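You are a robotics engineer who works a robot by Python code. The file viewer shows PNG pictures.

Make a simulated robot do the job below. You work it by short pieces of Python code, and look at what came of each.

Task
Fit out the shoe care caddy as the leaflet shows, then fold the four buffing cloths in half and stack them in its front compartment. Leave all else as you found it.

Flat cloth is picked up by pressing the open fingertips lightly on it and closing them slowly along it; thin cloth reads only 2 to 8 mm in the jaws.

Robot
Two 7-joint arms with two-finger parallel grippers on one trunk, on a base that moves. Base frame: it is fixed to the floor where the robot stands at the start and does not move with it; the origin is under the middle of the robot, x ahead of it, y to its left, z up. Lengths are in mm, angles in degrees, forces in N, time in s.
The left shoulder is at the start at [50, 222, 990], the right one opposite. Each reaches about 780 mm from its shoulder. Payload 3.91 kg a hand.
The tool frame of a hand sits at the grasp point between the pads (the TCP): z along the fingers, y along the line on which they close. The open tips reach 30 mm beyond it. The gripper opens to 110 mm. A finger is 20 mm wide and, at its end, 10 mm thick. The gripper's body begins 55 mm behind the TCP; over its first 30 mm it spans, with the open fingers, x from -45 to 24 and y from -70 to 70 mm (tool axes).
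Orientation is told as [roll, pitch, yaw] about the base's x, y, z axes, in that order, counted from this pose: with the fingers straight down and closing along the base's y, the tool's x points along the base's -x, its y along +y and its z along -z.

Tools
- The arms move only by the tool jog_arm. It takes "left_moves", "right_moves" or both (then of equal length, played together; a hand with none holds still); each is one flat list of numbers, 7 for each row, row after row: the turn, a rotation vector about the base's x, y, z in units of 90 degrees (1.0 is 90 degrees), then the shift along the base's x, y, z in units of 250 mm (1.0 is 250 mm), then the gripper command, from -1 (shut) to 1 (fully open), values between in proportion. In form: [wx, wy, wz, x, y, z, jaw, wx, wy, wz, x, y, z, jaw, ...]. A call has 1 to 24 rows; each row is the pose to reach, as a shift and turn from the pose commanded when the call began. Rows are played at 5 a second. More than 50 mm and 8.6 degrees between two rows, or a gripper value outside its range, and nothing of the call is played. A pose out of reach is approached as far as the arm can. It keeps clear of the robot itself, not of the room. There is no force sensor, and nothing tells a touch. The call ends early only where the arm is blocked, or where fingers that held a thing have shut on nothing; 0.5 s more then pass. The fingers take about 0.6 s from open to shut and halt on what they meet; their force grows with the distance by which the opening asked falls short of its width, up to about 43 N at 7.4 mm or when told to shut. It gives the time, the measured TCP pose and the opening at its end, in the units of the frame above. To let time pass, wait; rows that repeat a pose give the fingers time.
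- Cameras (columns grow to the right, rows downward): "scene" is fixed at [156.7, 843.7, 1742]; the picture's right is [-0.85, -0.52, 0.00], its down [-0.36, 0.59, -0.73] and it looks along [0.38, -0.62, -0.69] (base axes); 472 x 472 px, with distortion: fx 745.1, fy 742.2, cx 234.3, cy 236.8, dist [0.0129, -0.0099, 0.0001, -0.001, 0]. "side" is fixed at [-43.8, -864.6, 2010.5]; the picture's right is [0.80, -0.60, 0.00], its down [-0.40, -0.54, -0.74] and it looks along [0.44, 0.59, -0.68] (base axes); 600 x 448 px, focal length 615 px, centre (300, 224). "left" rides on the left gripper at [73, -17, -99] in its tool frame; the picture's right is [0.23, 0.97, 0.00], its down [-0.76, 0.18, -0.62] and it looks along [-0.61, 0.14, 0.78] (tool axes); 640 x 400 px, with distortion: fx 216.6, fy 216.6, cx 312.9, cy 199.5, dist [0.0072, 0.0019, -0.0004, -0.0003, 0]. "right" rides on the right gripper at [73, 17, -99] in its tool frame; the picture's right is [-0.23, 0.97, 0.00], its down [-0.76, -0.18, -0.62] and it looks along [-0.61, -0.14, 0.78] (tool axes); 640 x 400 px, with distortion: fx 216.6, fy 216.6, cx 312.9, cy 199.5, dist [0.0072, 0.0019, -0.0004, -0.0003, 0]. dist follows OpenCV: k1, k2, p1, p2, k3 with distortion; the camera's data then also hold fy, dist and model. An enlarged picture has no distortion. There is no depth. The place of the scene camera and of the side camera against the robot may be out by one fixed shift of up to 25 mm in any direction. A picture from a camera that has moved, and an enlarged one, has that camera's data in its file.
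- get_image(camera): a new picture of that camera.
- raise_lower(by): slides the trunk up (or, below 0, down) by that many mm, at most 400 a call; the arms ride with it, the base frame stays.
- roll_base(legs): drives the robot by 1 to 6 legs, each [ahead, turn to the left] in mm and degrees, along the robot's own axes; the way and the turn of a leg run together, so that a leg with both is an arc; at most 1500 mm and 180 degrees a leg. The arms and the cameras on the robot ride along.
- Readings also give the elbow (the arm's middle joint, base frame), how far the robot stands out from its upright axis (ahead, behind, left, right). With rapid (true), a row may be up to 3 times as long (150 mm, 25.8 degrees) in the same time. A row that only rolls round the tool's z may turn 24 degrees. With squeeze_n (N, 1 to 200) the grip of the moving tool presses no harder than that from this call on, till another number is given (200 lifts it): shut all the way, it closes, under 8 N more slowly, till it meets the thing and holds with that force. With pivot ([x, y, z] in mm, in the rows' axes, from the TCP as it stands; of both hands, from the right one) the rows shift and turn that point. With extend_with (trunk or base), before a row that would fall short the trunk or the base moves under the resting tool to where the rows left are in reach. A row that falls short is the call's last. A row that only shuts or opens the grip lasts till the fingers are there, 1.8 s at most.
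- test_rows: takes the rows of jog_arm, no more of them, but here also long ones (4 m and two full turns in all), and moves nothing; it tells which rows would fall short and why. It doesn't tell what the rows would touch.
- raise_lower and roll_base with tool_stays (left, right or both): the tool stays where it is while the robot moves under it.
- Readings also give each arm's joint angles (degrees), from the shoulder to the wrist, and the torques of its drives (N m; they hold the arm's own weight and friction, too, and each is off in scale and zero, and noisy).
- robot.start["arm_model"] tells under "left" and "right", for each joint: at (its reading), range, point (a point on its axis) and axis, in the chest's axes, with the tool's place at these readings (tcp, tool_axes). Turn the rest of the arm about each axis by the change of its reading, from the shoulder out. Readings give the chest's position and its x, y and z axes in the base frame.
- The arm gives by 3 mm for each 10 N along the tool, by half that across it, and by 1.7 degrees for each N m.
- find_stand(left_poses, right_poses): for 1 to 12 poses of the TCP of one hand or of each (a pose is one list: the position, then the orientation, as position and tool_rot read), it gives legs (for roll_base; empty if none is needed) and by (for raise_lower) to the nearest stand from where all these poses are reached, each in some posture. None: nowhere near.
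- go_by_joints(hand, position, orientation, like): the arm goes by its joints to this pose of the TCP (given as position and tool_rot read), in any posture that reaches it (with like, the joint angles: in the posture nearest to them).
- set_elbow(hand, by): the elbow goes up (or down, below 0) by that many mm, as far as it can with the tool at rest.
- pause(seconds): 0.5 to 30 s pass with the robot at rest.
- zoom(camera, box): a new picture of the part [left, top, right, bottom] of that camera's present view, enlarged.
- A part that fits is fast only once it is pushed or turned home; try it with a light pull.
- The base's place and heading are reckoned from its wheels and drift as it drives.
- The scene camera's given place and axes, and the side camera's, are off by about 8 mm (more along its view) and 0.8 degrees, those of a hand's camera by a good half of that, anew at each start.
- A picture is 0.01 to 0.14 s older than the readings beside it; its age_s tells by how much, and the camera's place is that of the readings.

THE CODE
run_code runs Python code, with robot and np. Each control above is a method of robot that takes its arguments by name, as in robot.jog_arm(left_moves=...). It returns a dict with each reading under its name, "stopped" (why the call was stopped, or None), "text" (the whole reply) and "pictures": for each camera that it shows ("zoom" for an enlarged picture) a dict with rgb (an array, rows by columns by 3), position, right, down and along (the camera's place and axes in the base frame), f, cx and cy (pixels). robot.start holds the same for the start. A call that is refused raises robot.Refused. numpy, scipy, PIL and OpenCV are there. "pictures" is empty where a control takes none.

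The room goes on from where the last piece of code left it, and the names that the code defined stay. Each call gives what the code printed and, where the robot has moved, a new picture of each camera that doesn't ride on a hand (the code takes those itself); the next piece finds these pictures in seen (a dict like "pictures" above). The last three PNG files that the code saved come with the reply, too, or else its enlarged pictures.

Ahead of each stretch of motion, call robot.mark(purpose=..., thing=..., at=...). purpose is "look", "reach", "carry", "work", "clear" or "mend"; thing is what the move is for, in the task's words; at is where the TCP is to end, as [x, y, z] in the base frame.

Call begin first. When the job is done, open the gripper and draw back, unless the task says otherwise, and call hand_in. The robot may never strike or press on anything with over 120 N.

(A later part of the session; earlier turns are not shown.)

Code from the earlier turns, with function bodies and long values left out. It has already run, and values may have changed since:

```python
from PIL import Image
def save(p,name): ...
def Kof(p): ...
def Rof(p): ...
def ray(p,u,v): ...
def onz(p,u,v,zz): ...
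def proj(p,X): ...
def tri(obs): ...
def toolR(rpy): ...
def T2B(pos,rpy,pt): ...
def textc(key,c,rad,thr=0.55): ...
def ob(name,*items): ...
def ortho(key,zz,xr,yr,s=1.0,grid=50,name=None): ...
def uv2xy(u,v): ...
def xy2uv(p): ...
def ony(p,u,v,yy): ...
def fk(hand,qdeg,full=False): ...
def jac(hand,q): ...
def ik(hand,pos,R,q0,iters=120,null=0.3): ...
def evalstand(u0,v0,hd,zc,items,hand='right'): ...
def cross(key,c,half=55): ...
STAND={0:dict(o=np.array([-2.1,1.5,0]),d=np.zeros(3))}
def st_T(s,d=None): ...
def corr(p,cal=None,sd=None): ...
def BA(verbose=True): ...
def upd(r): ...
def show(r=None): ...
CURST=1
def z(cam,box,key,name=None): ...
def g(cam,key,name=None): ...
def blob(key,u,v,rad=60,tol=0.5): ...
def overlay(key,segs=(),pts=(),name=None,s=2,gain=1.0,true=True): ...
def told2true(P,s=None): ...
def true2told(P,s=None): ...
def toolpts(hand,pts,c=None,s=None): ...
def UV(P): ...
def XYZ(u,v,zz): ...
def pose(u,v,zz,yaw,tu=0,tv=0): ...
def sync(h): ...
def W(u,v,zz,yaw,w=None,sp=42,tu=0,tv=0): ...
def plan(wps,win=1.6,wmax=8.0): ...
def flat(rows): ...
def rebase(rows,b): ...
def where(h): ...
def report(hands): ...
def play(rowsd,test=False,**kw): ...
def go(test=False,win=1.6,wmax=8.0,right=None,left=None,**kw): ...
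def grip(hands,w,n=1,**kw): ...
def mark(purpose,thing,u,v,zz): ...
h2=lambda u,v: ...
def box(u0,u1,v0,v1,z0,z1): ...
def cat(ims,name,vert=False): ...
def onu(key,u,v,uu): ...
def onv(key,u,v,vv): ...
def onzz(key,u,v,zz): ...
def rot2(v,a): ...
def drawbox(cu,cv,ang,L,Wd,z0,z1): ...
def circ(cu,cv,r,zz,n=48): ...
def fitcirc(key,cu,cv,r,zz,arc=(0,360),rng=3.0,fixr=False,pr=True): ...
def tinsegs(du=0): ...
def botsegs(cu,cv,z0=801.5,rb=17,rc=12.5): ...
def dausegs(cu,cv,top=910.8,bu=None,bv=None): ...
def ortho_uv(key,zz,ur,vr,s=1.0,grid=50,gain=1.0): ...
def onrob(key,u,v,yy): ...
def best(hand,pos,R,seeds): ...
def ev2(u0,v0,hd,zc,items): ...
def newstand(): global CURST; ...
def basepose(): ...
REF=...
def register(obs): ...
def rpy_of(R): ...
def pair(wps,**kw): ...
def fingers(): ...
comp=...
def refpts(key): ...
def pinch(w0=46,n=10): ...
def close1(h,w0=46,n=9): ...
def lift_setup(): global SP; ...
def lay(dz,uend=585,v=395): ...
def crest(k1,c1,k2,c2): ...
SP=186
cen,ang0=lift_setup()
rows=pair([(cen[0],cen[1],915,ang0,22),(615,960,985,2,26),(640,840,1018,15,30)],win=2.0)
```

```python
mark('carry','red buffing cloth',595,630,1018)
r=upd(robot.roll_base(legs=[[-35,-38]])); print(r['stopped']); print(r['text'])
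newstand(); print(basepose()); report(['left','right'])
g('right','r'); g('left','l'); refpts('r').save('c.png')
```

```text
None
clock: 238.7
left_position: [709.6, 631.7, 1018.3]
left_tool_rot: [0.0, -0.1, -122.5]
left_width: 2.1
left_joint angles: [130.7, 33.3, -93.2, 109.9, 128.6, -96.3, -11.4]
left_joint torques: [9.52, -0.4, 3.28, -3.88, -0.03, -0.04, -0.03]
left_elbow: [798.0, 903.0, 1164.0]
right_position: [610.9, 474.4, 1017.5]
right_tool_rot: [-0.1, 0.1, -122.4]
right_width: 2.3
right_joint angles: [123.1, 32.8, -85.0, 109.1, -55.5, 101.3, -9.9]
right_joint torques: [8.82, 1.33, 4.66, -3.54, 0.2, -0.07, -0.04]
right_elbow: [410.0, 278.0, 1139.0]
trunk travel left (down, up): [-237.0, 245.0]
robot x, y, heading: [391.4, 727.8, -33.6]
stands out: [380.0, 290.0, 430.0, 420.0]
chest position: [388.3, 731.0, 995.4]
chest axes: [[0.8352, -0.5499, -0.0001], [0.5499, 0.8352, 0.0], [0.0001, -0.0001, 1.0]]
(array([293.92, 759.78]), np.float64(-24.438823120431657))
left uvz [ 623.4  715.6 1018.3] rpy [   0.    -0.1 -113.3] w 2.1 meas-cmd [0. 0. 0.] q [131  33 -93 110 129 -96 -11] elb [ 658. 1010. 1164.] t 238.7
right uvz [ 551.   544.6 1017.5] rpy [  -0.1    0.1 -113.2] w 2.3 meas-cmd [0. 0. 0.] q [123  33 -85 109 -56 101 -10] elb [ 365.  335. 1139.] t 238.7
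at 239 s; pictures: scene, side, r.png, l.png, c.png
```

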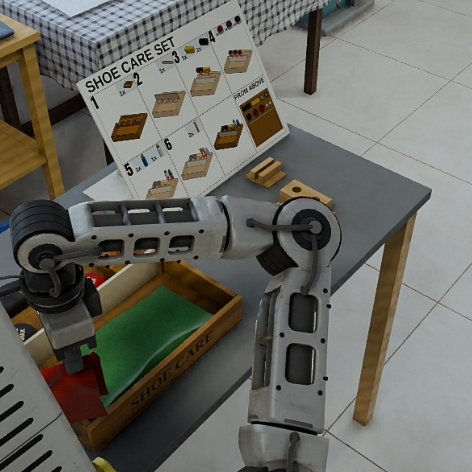

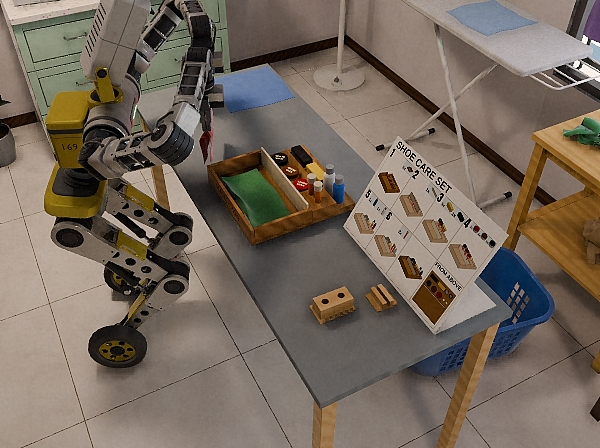

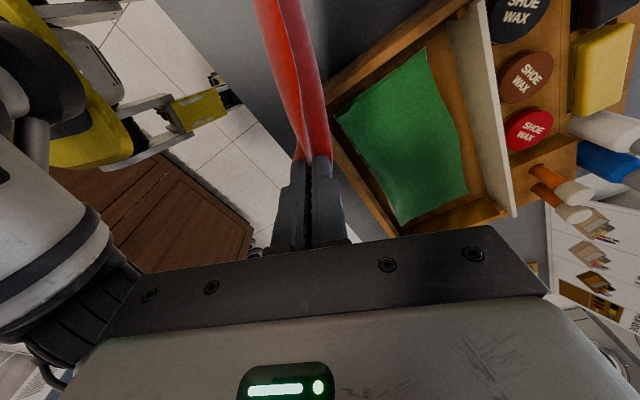

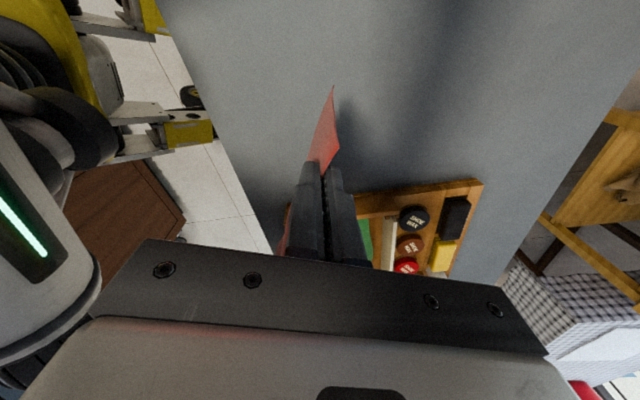

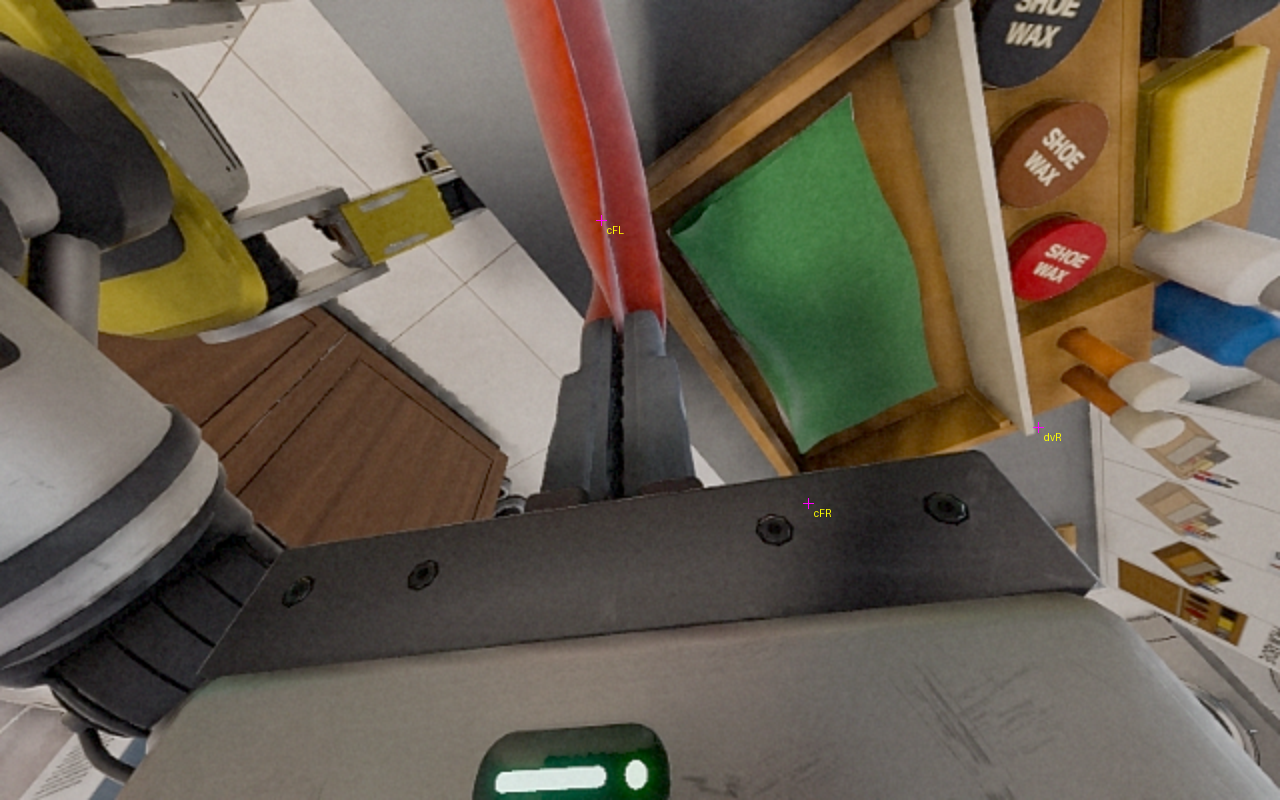

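```python
print(REF)
overlay('r',comp,gain=1.4).save('c.png'); refpts('l').save('d.png')
cat([ortho_uv('r',859.7,(500,800),(200,600),2,gain=1.4),ortho_uv('l',859.7,(500,900),(400,650),2,gain=1.4)],'e.png')
```

```text
{'wFL': (740, 824, 802), 'wFR': (728, 574, 802), 'gNL': (752, 831, 802), 'gNR': (751, 582, 802), 'gFL': (1003, 825, 802), 'gFR': (1003, 577, 802), 'rFL': (734, 1109, 802), 'rFR': (733, 860, 802), 'bNL': (758, 1115, 802), 'bNR': (748, 866, 802), 'bFR': (999, 855, 802), 'cFL': (np.float64(539.8520856582836), np.float64(553.3641336978518), np.float64(860.4476137098831)), 'cFR': (np.float64(539.0915938739925), np.float64(235.68014677022597), np.float64(859.7293957166588)), 'dvL': (716.1, 543.5, 875), 'dvR': (715.6, 245.5, 875)}
at 239 s; pictures: c.png, d.png, e.png
```

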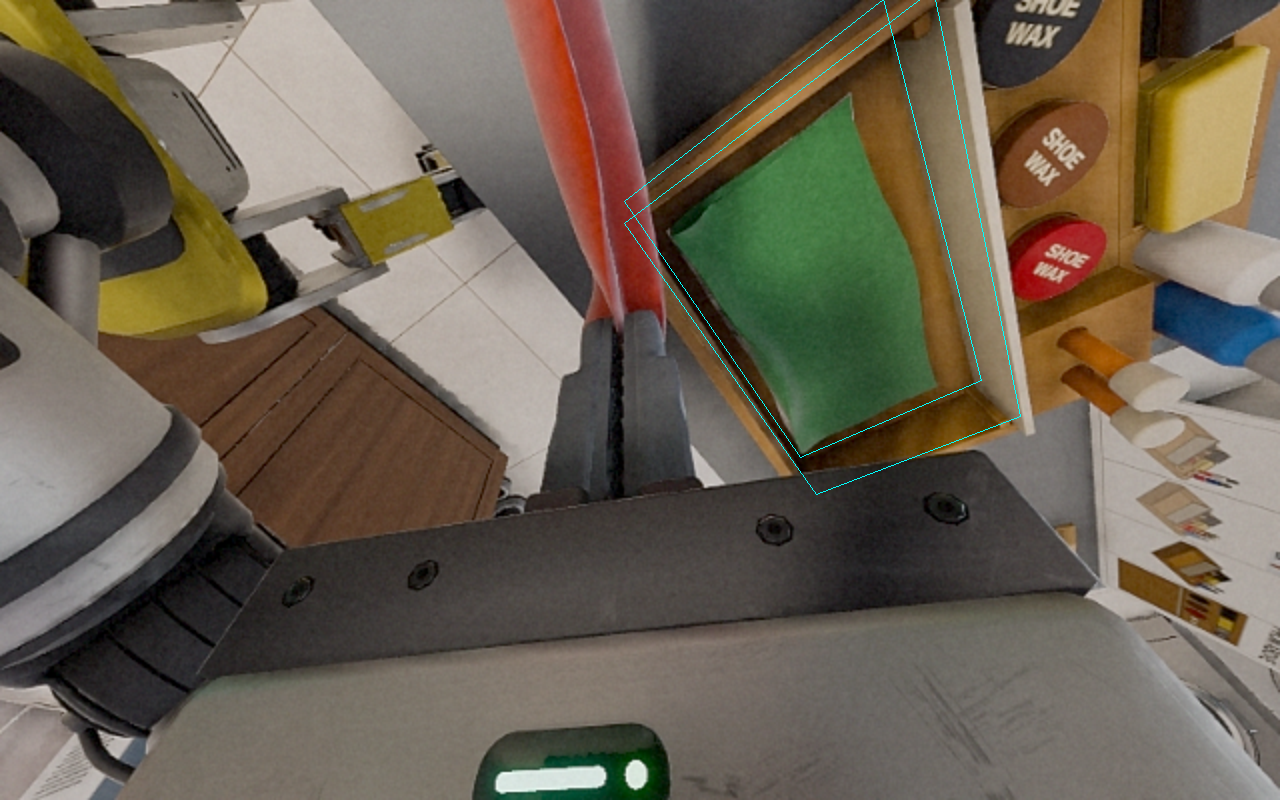

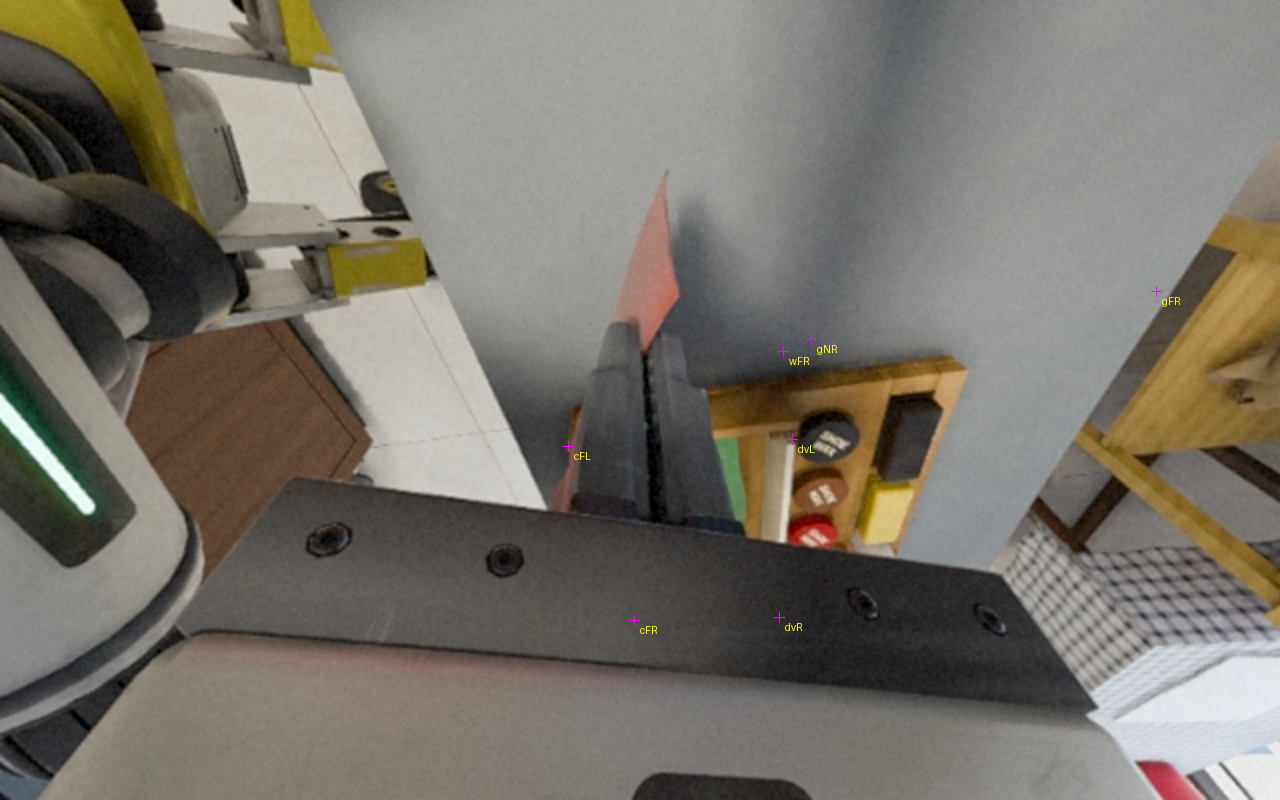

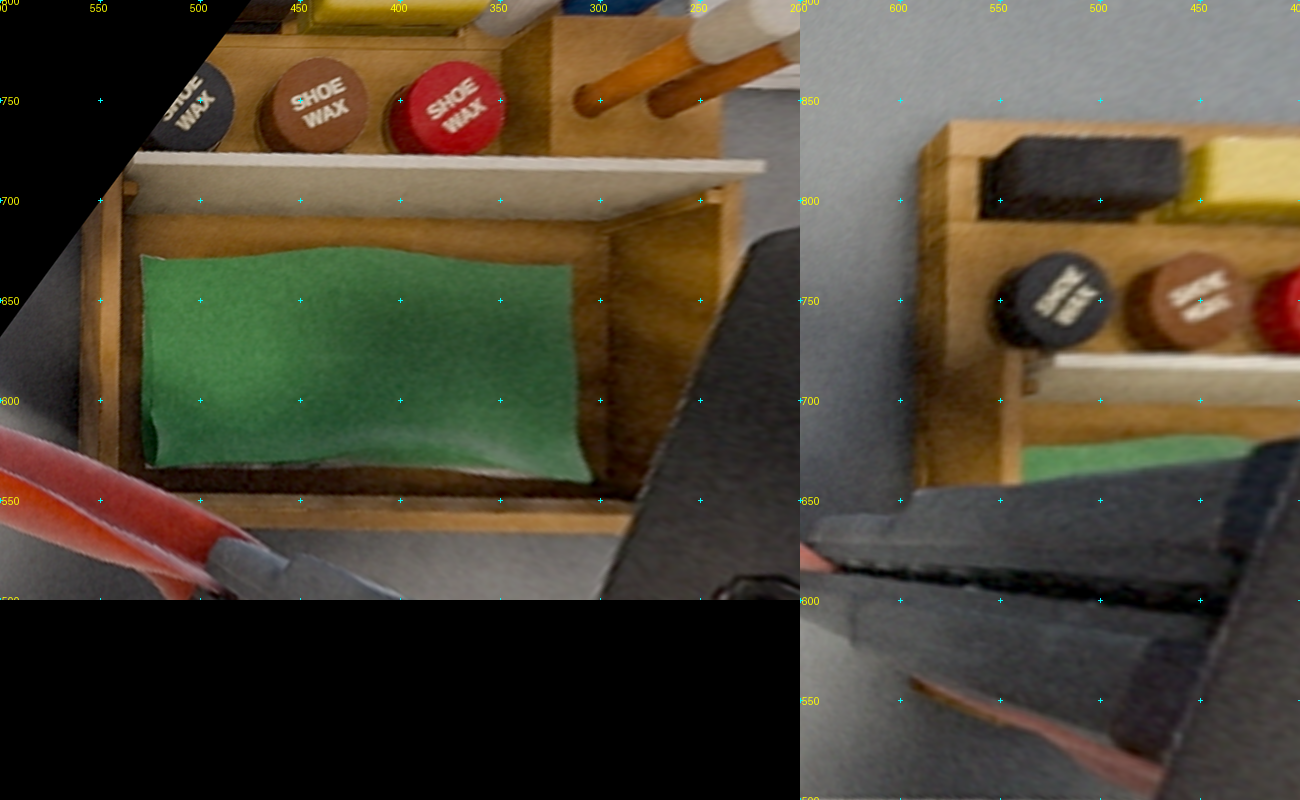

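```python
register([('dvL','l',789.5/2,431/2),('dvR','r',1031/2,434/2)])
for h in('left','right'): sync(h)
report(['left','right'])
cat([ortho_uv('r',859.7,(500,800),(200,600),2,gain=1.4),ortho_uv('r',820,(500,800),(200,600),2,gain=1.4)],'e.png')
z('scene',[0,280,190,470],'b'); z('side',[160,100,320,220],'a')
```

```text
stand 7 [ 10.36 -19.1    0.76] -> [  9.97 -24.51   1.28] res [ 0.  7. -0. -7.]
(array([294.33, 754.38]), np.float64(-23.92254229811232))
left uvz [ 624.2  713.1 1018.3] rpy [   0.    -0.1 -112.8] w 2.1 meas-cmd [0. 0. 0.] q [131  33 -93 110 129 -96 -11] elb [ 658. 1010. 1164.] t 238.7
right uvz [ 553.3  541.5 1017.5] rpy [  -0.1    0.1 -112.7] w 2.3 meas-cmd [0. 0. 0.] q [123  33 -85 109 -56 101 -10] elb [ 365.  335. 1139.] t 238.7
at 239 s; pictures: e.png, b.png, a.png
```

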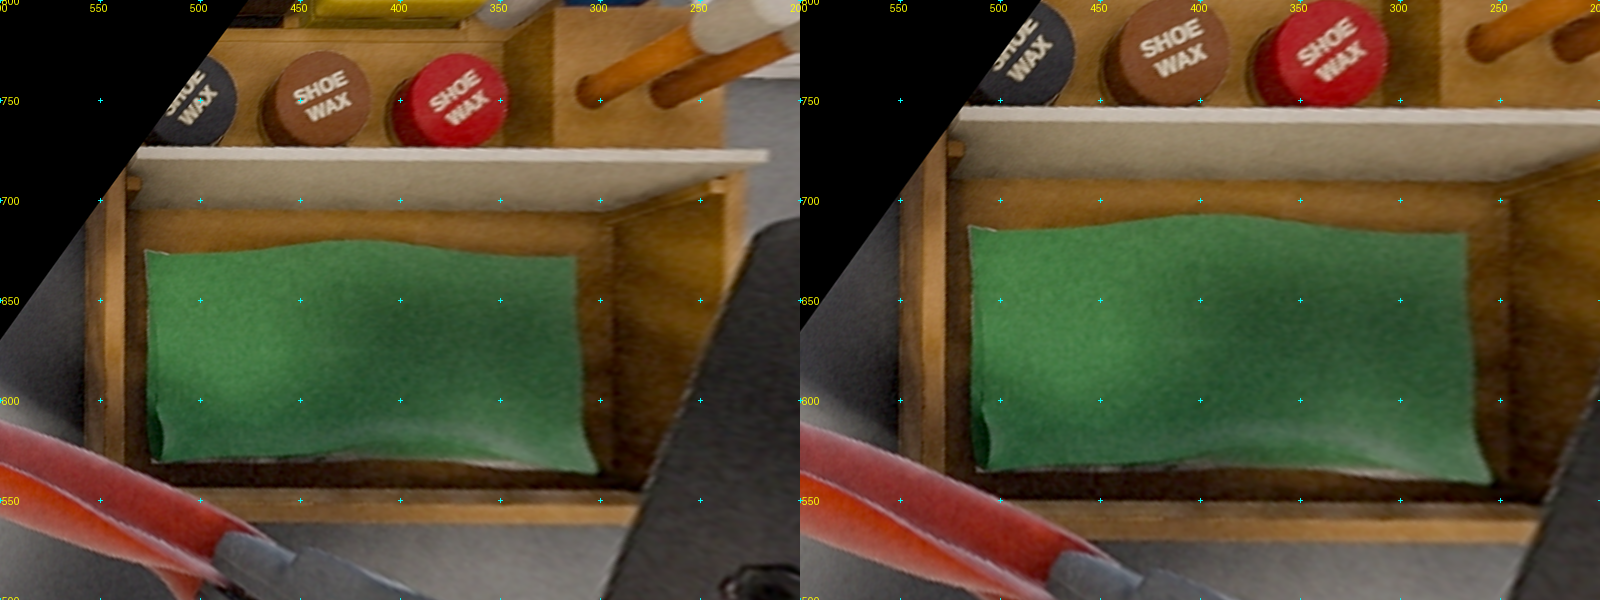

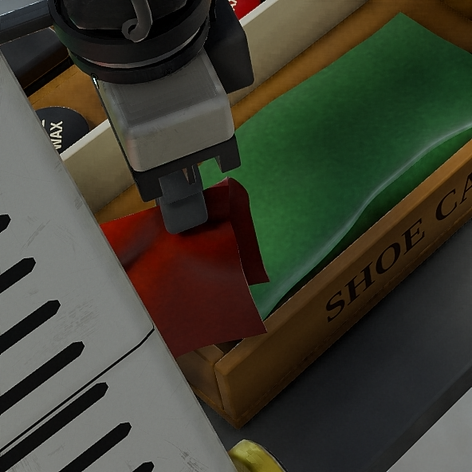

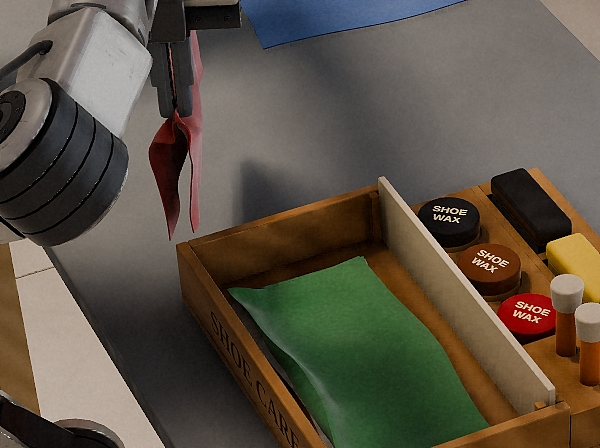

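```python
dd=XYZ(0,5.3,0)-XYZ(0,0,0); STAND[CURST]['d'][:2]+=dd[:2]
print(basepose()); report(['left','right'])
ortho_uv('r',859.7,(500,800),(200,600),2,gain=1.4).save('e.png')
rows=pair([(592,520,1018,-8,34),(584,394.5,1016,0,30),(580,394.5,994,0,14)],win=1.8)
play(rows,test=True)
```

```text
(array([294.33, 759.68]), np.float64(-23.92254229811232))
left uvz [ 624.2  718.4 1018.3] rpy [   0.    -0.1 -112.8] w 2.1 meas-cmd [0. 0. 0.] q [131  33 -93 110 129 -96 -11] elb [ 658. 1010. 1164.] t 238.7
right uvz [ 553.3  546.8 1017.5] rpy [  -0.1    0.1 -112.7] w 2.3 meas-cmd [0. 0. 0.] q [123  33 -85 109 -56 101 -10] elb [ 365.  335. 1139.] t 238.7
12 rows; every row is in reach
at 239 s; pictures: scene, side, e.png
```

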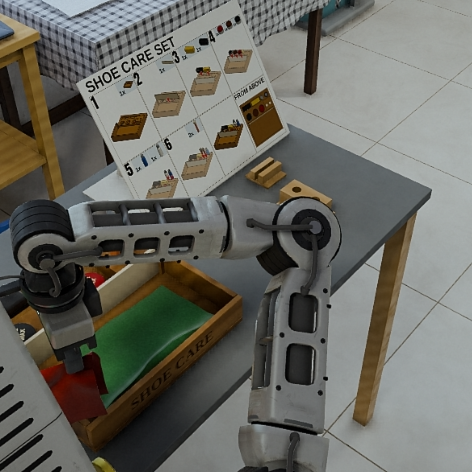

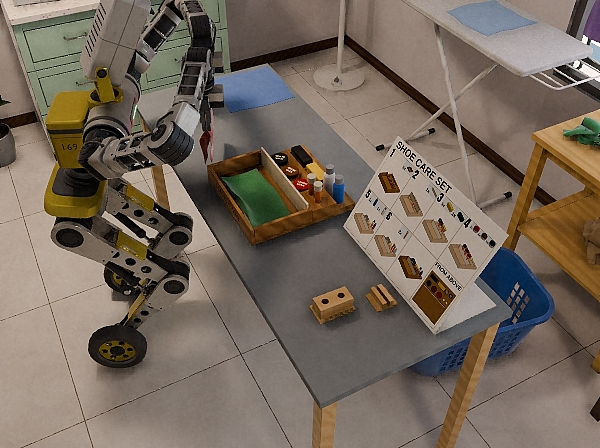

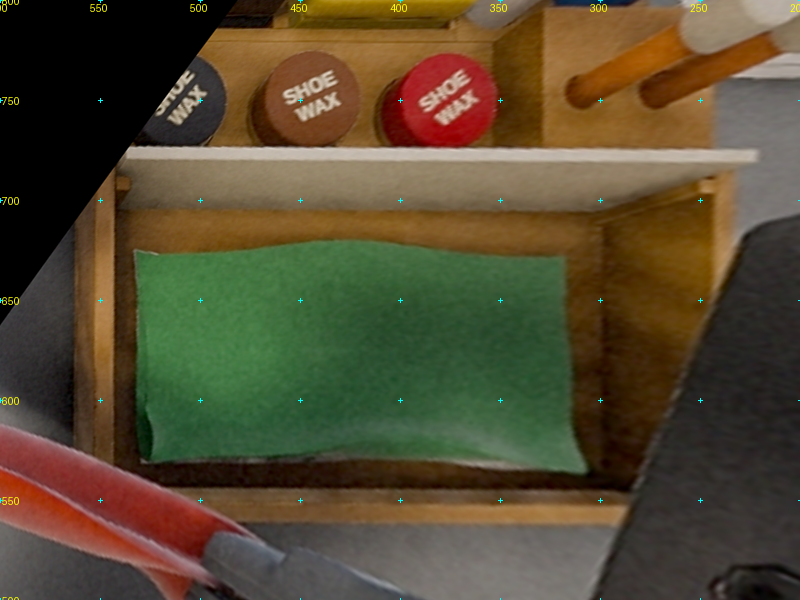

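```python
mark('carry','red buffing cloth',580,394.5,994)
play(rows)
z('scene',[0,220,250,470],'b'); z('side',[180,110,340,250],'a'); g('left','l'); g('right','r')
cat([overlay('l',comp,s=1,gain=1.3),overlay('r',comp,s=1,gain=1.3)],'c.png')
cat([Image.open('a.png'),Image.open('b.png')],'d.png')
```

```text
NOTE ["left joints allow a turn about the tool's z of: [180.0, -180.0]", "right joints allow a turn about the tool's z of: [260.0, -90.0]"]
left uvz [579.8 486.5 994. ] rpy [  0.    0.1 -90. ] w 2.1 meas-cmd [-0.2 -0.3  0. ] q [126 -13 -98  63 129 -92   8] elb [ 591.  784. 1161.] t 242.1
right uvz [579.6 300.8 993.9] rpy [  0.2  -0.2 -90.1] w 2.3 meas-cmd [-0.4 -0.3 -0.1] q [122  54 -99  88 -72 107 -78] elb [ 283.  281. 1094.] t 242.1
at 243 s; pictures: scene, side, r.png, c.png, d.png
```

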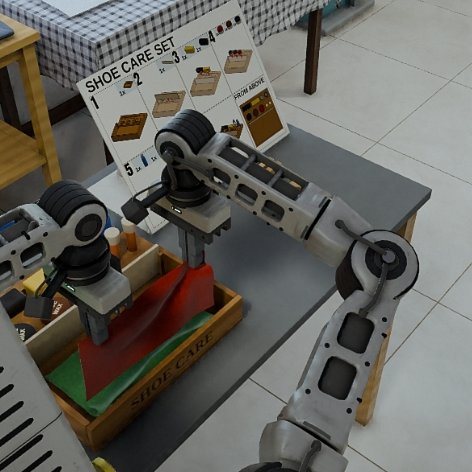

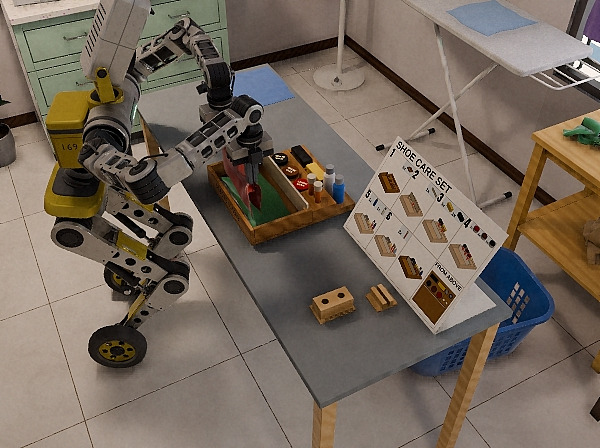

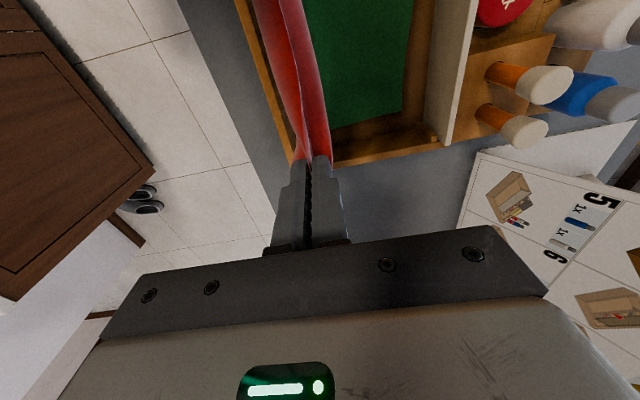

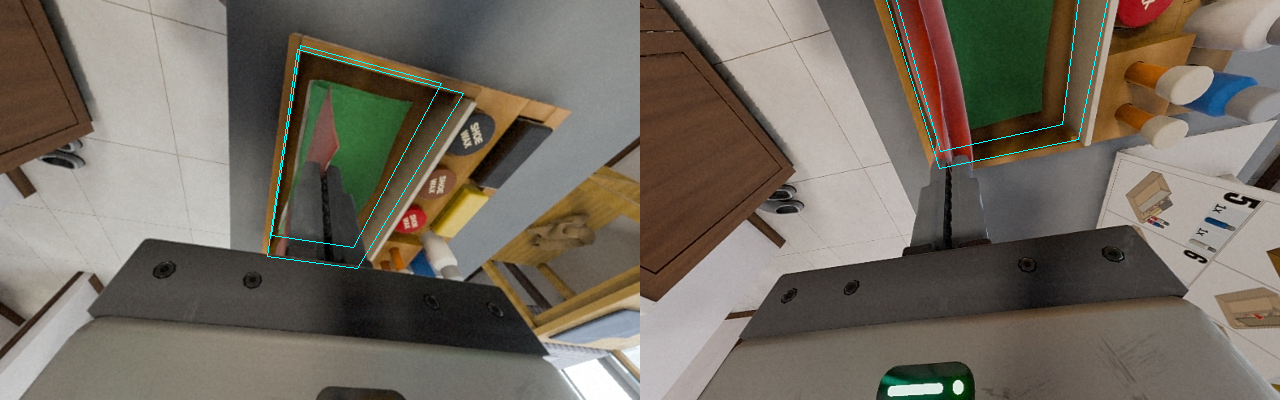

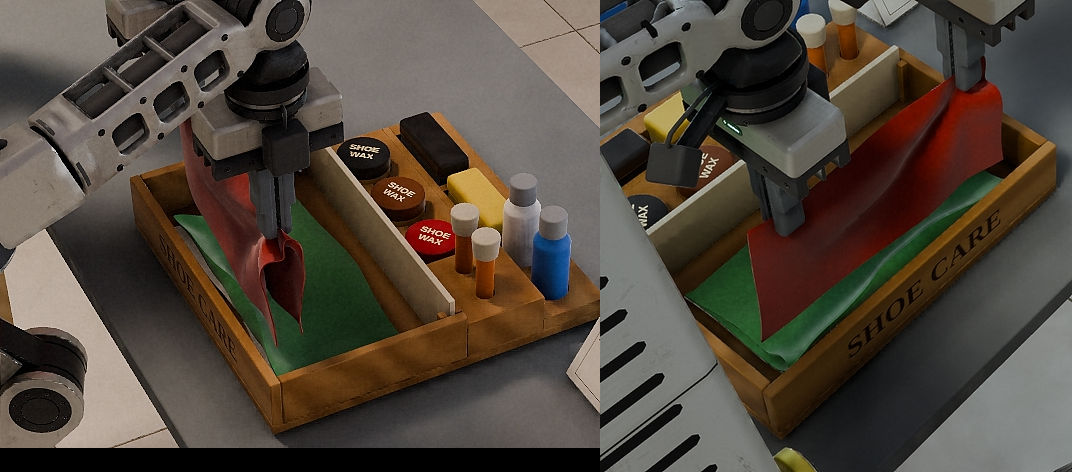

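```python
z('side',[220,150,300,215],'a'); z('scene',[140,240,240,340],'b'); z('scene',[50,320,150,420],'d')
```

```text
at 243 s; pictures: a.png, b.png, d.png
```

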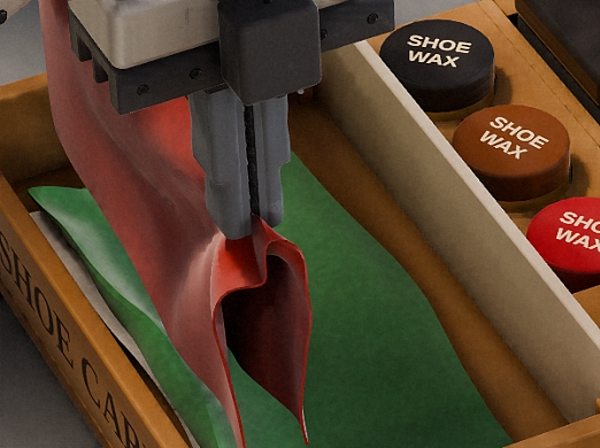

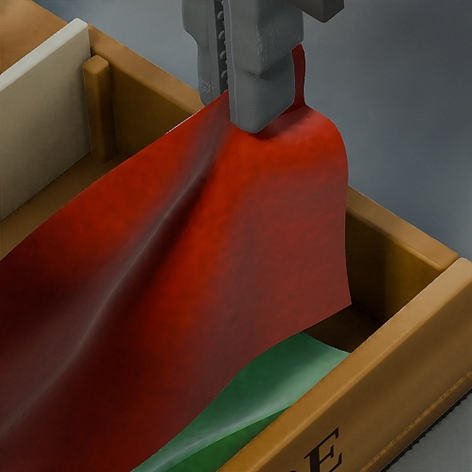

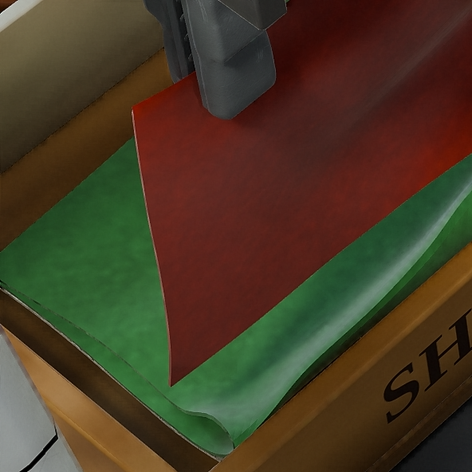

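```python
z('side',[220,165,300,230],'a')
def T(obs):
    r=tri([(corr(k),x,y) for k,x,y in obs]); 
    return r
print(T([('l',328,90),('d',172,386)]))
rows=pair([(572,394.5,978,0,10),(578,394.5,960,0,12),(606,394.5,939,0,16),(640,394.5,905,0,18),(667,394.5,873,0,16),(679,394.5,857,0,10)],win=1.4)
play(rows,test=True)
```

```text
(array([655.41, 428.92, 849.33]), array([3.05, 3.05]))
15 rows; every row is in reach
at 243 s; pictures: scene, side, a.png
```

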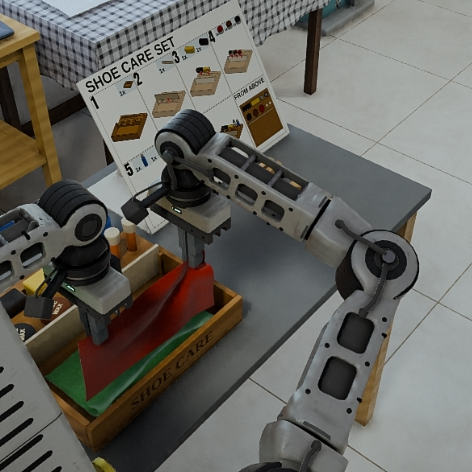

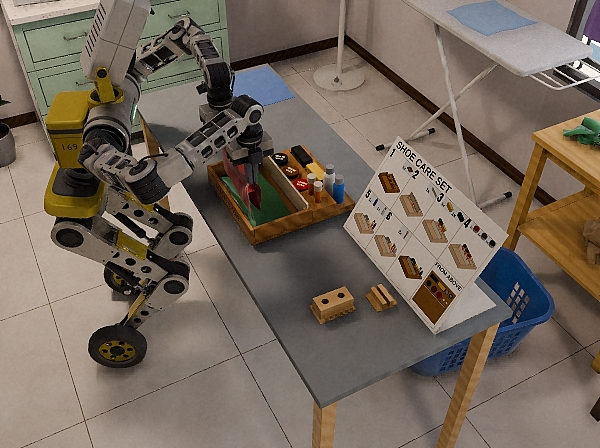

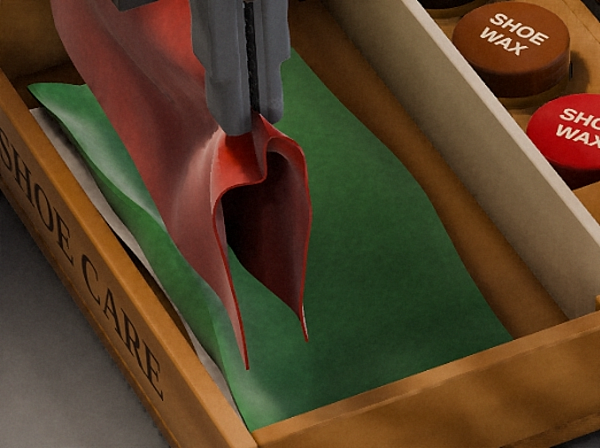

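```python
for o in ([('l',328,90),('d',172,386)],[('a',247,369),('b',351,303)]):
    X,e=T(o); print(UV(X).round(0),e.round(1))
for zz in (855,862,870): print(zz,onzz('a',247,369,zz).round(0),onzz('a',307,340,zz).round(0))
```

```text
[586. 520. 849.] [3.1 3.1]
[562. 277. 861.] [0.1 0.1]
855 [564. 283. 855.] [593. 287. 855.]
862 [561. 276. 862.] [589. 280. 862.]
870 [558. 268. 870.] [586. 272. 870.]
at 243 s; pictures: none, as the robot has not moved
```

```python
mark('carry','red buffing cloth',680,394.5,858)
rows=pair([(578,394.5,985,0,9),(566,394.5,981,0,9),(569,394.5,971,0,9),(580,394.5,961,0,12),(603,394.5,945,0,16),(636,394.5,913,0,18),(664,394.5,880,0,16),(680,394.5,858,0,10)],win=1.2)
play(rows)
z('scene',[0,220,250,470],'b'); z('side',[200,130,330,250],'a'); g('left','l'); g('right','r')
cat([overlay('l',comp,s=1,gain=1.3),overlay('r',comp,s=1,gain=1.3)],'c.png')
cat([Image.open('a.png'),Image.open('b.png')],'d.png')
```

```text
NOTE ["left joints allow a turn about the tool's z of: [170.0, -180.0]", "right joints allow a turn about the tool's z of: [260.0, -90.0]"]
left uvz [679.9 486.4 857.7] rpy [  0.    0.1 -90.1] w 2.1 meas-cmd [-0.2 -0.4 -0.3] q [ 110  -10 -110   60  119  -80   -3] elb [ 637.  780. 1086.] t 246.2
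right uvz [679.6 301.4 858.7] rpy [  0.2  -0.2 -90.2] w 2.3 meas-cmd [-0.3  0.4  0.7] q [ 104   40 -104   73  -78   89  -82] elb [ 367.  299. 1050.] t 246.2
at 246 s; pictures: scene, side, r.png, c.png, d.png
```

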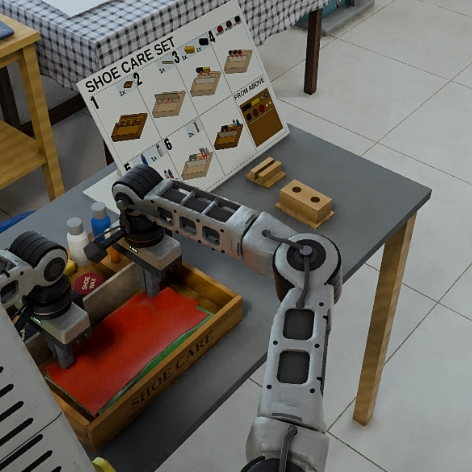

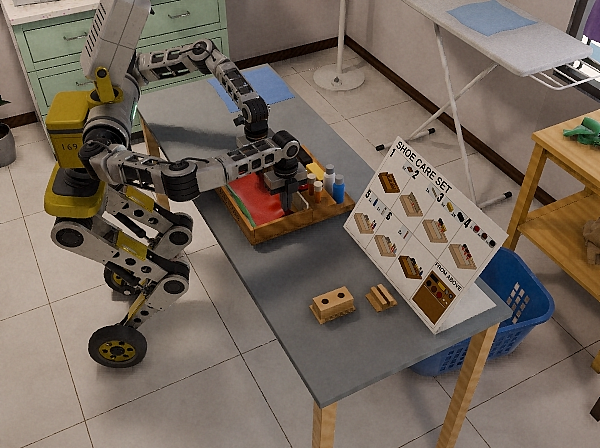

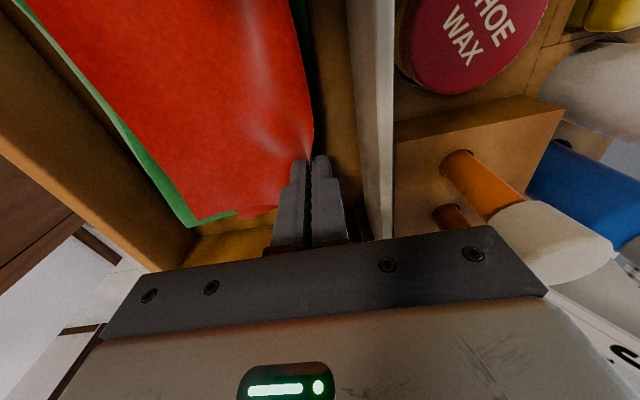

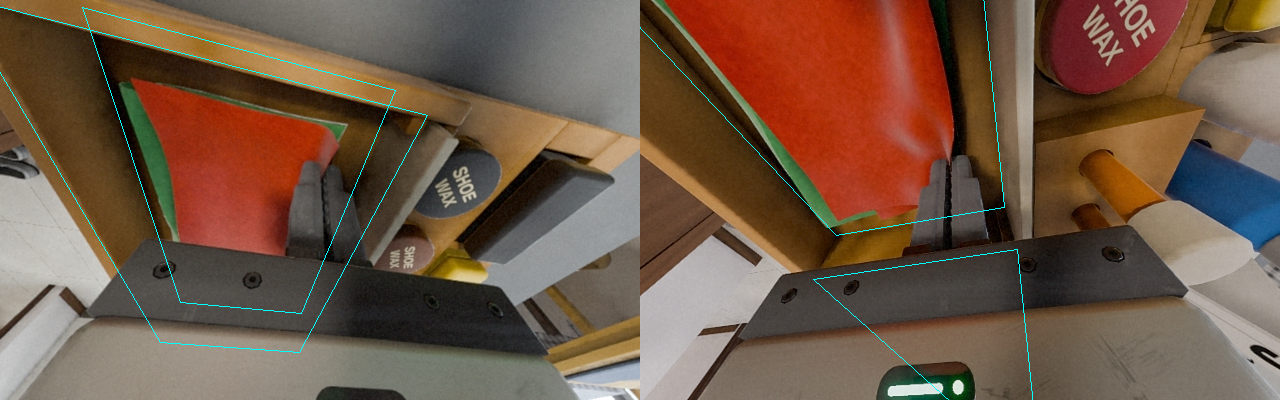

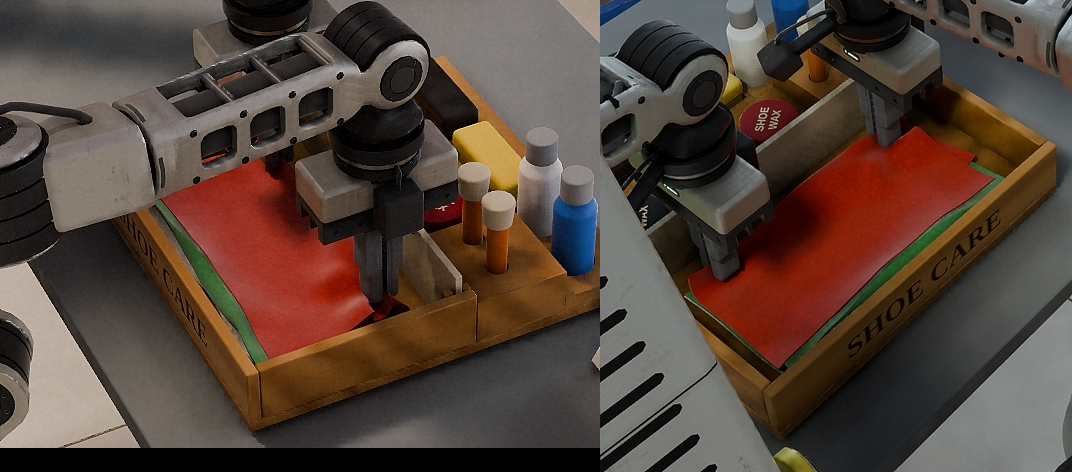

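```python
z('right',[150,140,330,260],'a'); z('scene',[140,260,230,350],'b')
cat([ortho_uv('l',826,(530,730),(420,560),3,gain=1.4),ortho_uv('r',826,(530,730),(230,420),3,gain=1.4)],'e.png')
```

```text
at 246 s; pictures: a.png, b.png, e.png
```

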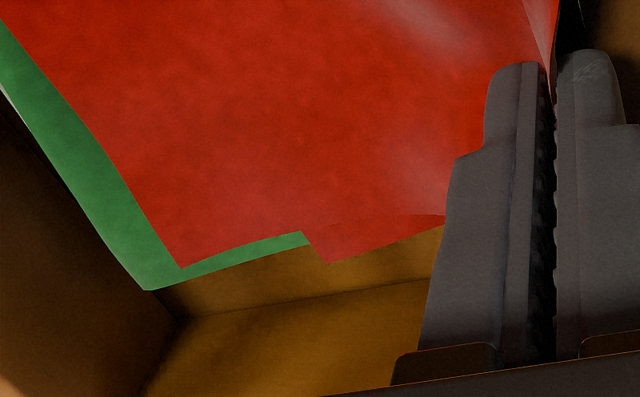

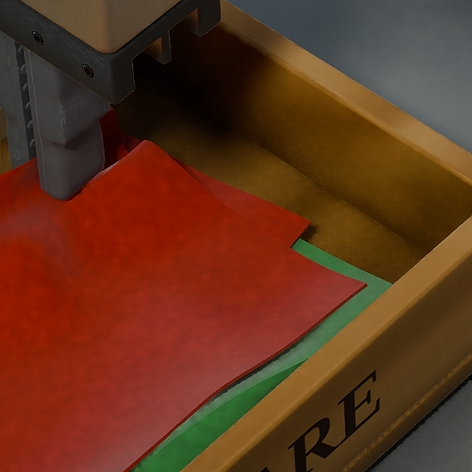

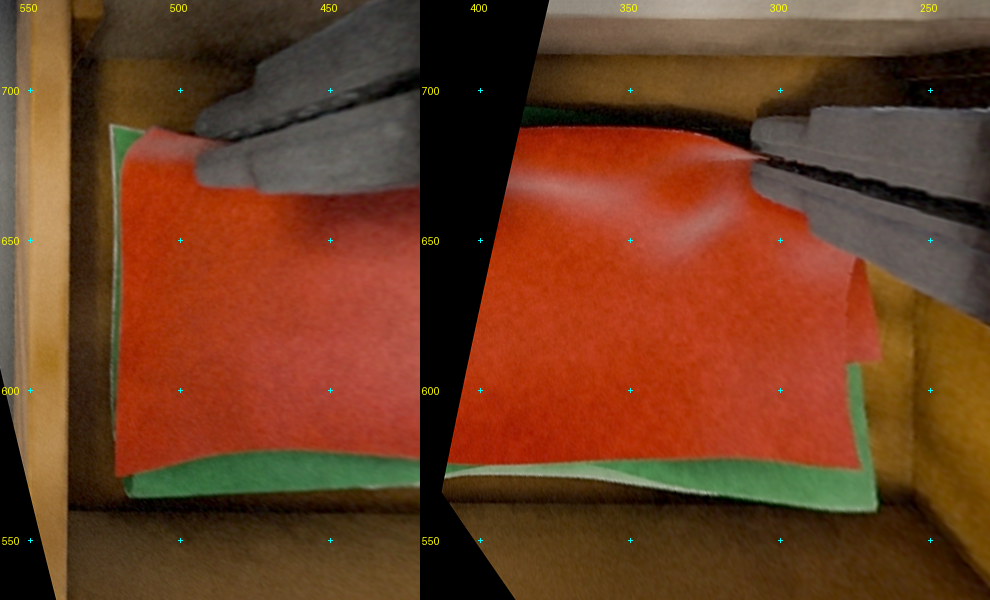

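```python
def two(Rw,Lw,**kw):
    return plan({'left':[W(u,v,zz,-90+a,sp=sp) for u,v,zz,a,sp in Lw],'right':[W(u,v,zz,-90+a,sp=sp) for u,v,zz,a,sp in Rw]},**kw)
vr,vl=301.7,486.0
Rw=[(658,vr,912,0,22),(606,vr,978,0,24),(576,vr,984,0,14),(563,vr,979,0,9),(554,vr,975,0,7),(554,vr,966,0,7)]
Lw=[(658,vl,917,0,22),(606,vl,988,0,24),(576,vl,994,0,14),(564,vl,990,0,9),(556,vl,986,0,7),(556,vl,977,0,7)]
rows=two(Rw,Lw,win=1.2)
t=robot.test_rows(**{h+'_moves':flat(rows[h]) for h in rows})['text']; print(len(rows['left']),t)
if 'every row is in reach' in t:
    mark('mend','red buffing cloth (match the flaps)',555,394,971)
    play(rows)
    z('scene',[0,220,250,470],'b'); z('side',[180,110,340,250],'a'); g('left','l'); g('right','r')
    cat([overlay('l',s=1,gain=1.3),overlay('r',s=1,gain=1.3)],'c.png')
    cat([Image.open('a.png'),Image.open('b.png')],'d.png')
    z('side',[215,170,295,240],'e')
```

```text
15 every row is in reach
NOTE ["left joints allow a turn about the tool's z of: [190.0, -150.0]", "right joints allow a turn about the tool's z of: [250.0, -90.0]"]
left uvz [555.5 485.7 976.6] rpy [  0.1   0.1 -90.1] w 2.1 meas-cmd [-0.5 -0.3 -0.4] q [127 -14 -99  68 130 -88  12] elb [ 586.  781. 1163.] t 249.6
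right uvz [553.7 302.1 965.7] rpy [  0.    0.1 -90.2] w 2.3 meas-cmd [-0.2  0.4 -0.3] q [ 121   60 -100   97  -73  105  -76] elb [ 255.  272. 1077.] t 249.6
at 251 s; pictures: scene, side, c.png, d.png, e.png
```

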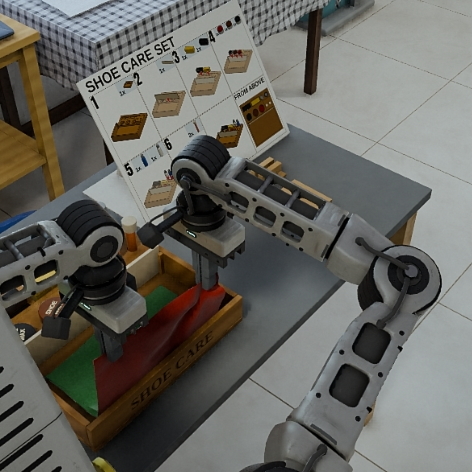

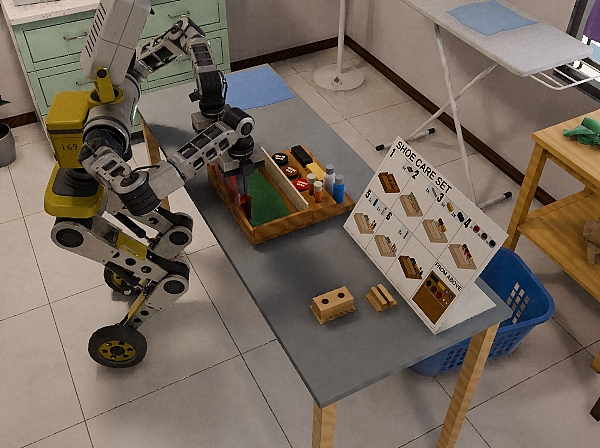

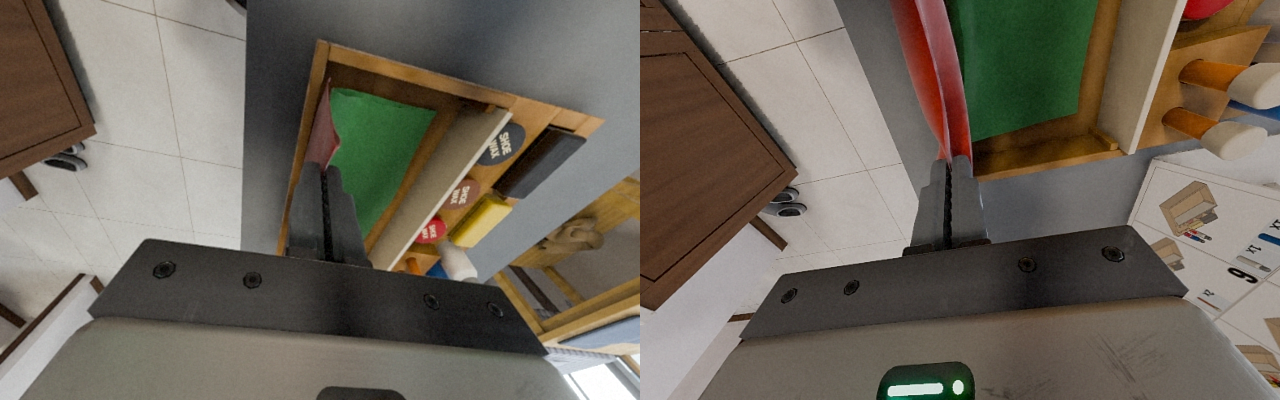

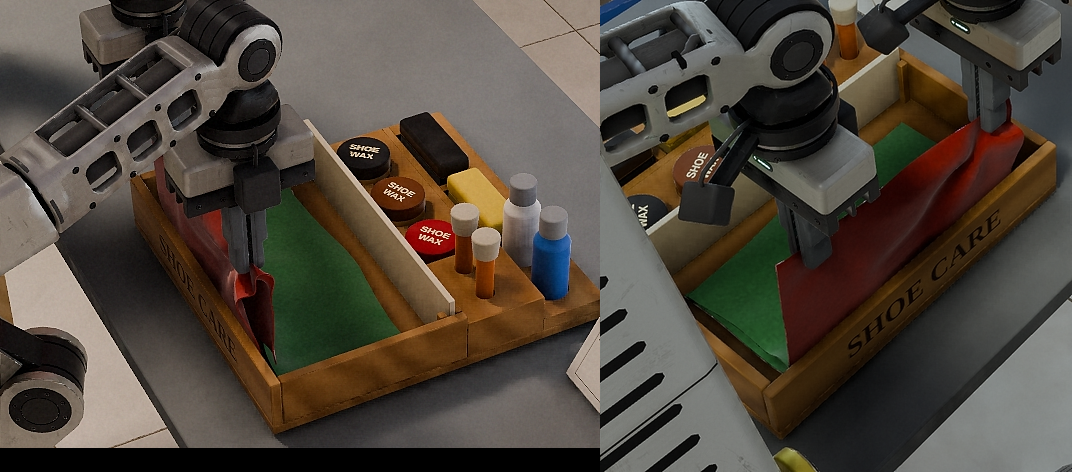

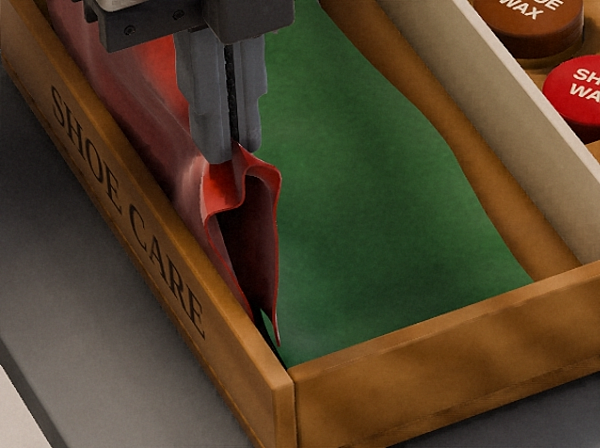

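```python
Rw=[(556,301.7,957,0,8),(566,301.7,947,0,12),(590,302,928,0,16),(615,302,896,-2,18),(633,302,865,-3,12)]
Lw=[(559,486,972,0,8),(574,486,963,0,12),(606,485.5,941,0,16),(642,485,902,-2,18),(666,484.5,863,-3,12)]
rows=two(Rw,Lw,win=1.2)
mark('carry','red buffing cloth',650,394,864)
play(rows)
z('scene',[0,220,250,470],'b'); z('side',[200,130,330,250],'a'); g('left','l'); g('right','r')
cat([overlay('l',s=1,gain=1.3),overlay('r',s=1,gain=1.3)],'c.png')
cat([Image.open('a.png'),Image.open('b.png')],'d.png')
z('scene',[140,260,230,350],'b');z('side',[235,185,305,240],'a')
cat([Image.open('a.png'),Image.open('b.png')],'e.png')
for n in 'cde': Image.open(n+'.png').save(n+'2.png')
```

```text
NOTE ["left joints allow a turn about the tool's z of: [170.0, -190.0]", "right joints allow a turn about the tool's z of: [250.0, -90.0]"]
left uvz [666.2 484.1 862.8] rpy [  0.   -0.2 -93.1] w 2.1 meas-cmd [ 0.2 -0.4 -0.2] q [ 111  -10 -110   62  120  -80   -4] elb [ 633.  780. 1092.] t 253.7
right uvz [633.  302.1 865. ] rpy [  0.    0.1 -93. ] w 2.3 meas-cmd [-0.   0.1  0. ] q [ 108   49 -105   86  -78   89  -76] elb [ 323.  280. 1054.] t 253.7
at 254 s; pictures: scene, side, c2.png, d2.png, e2.png
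```

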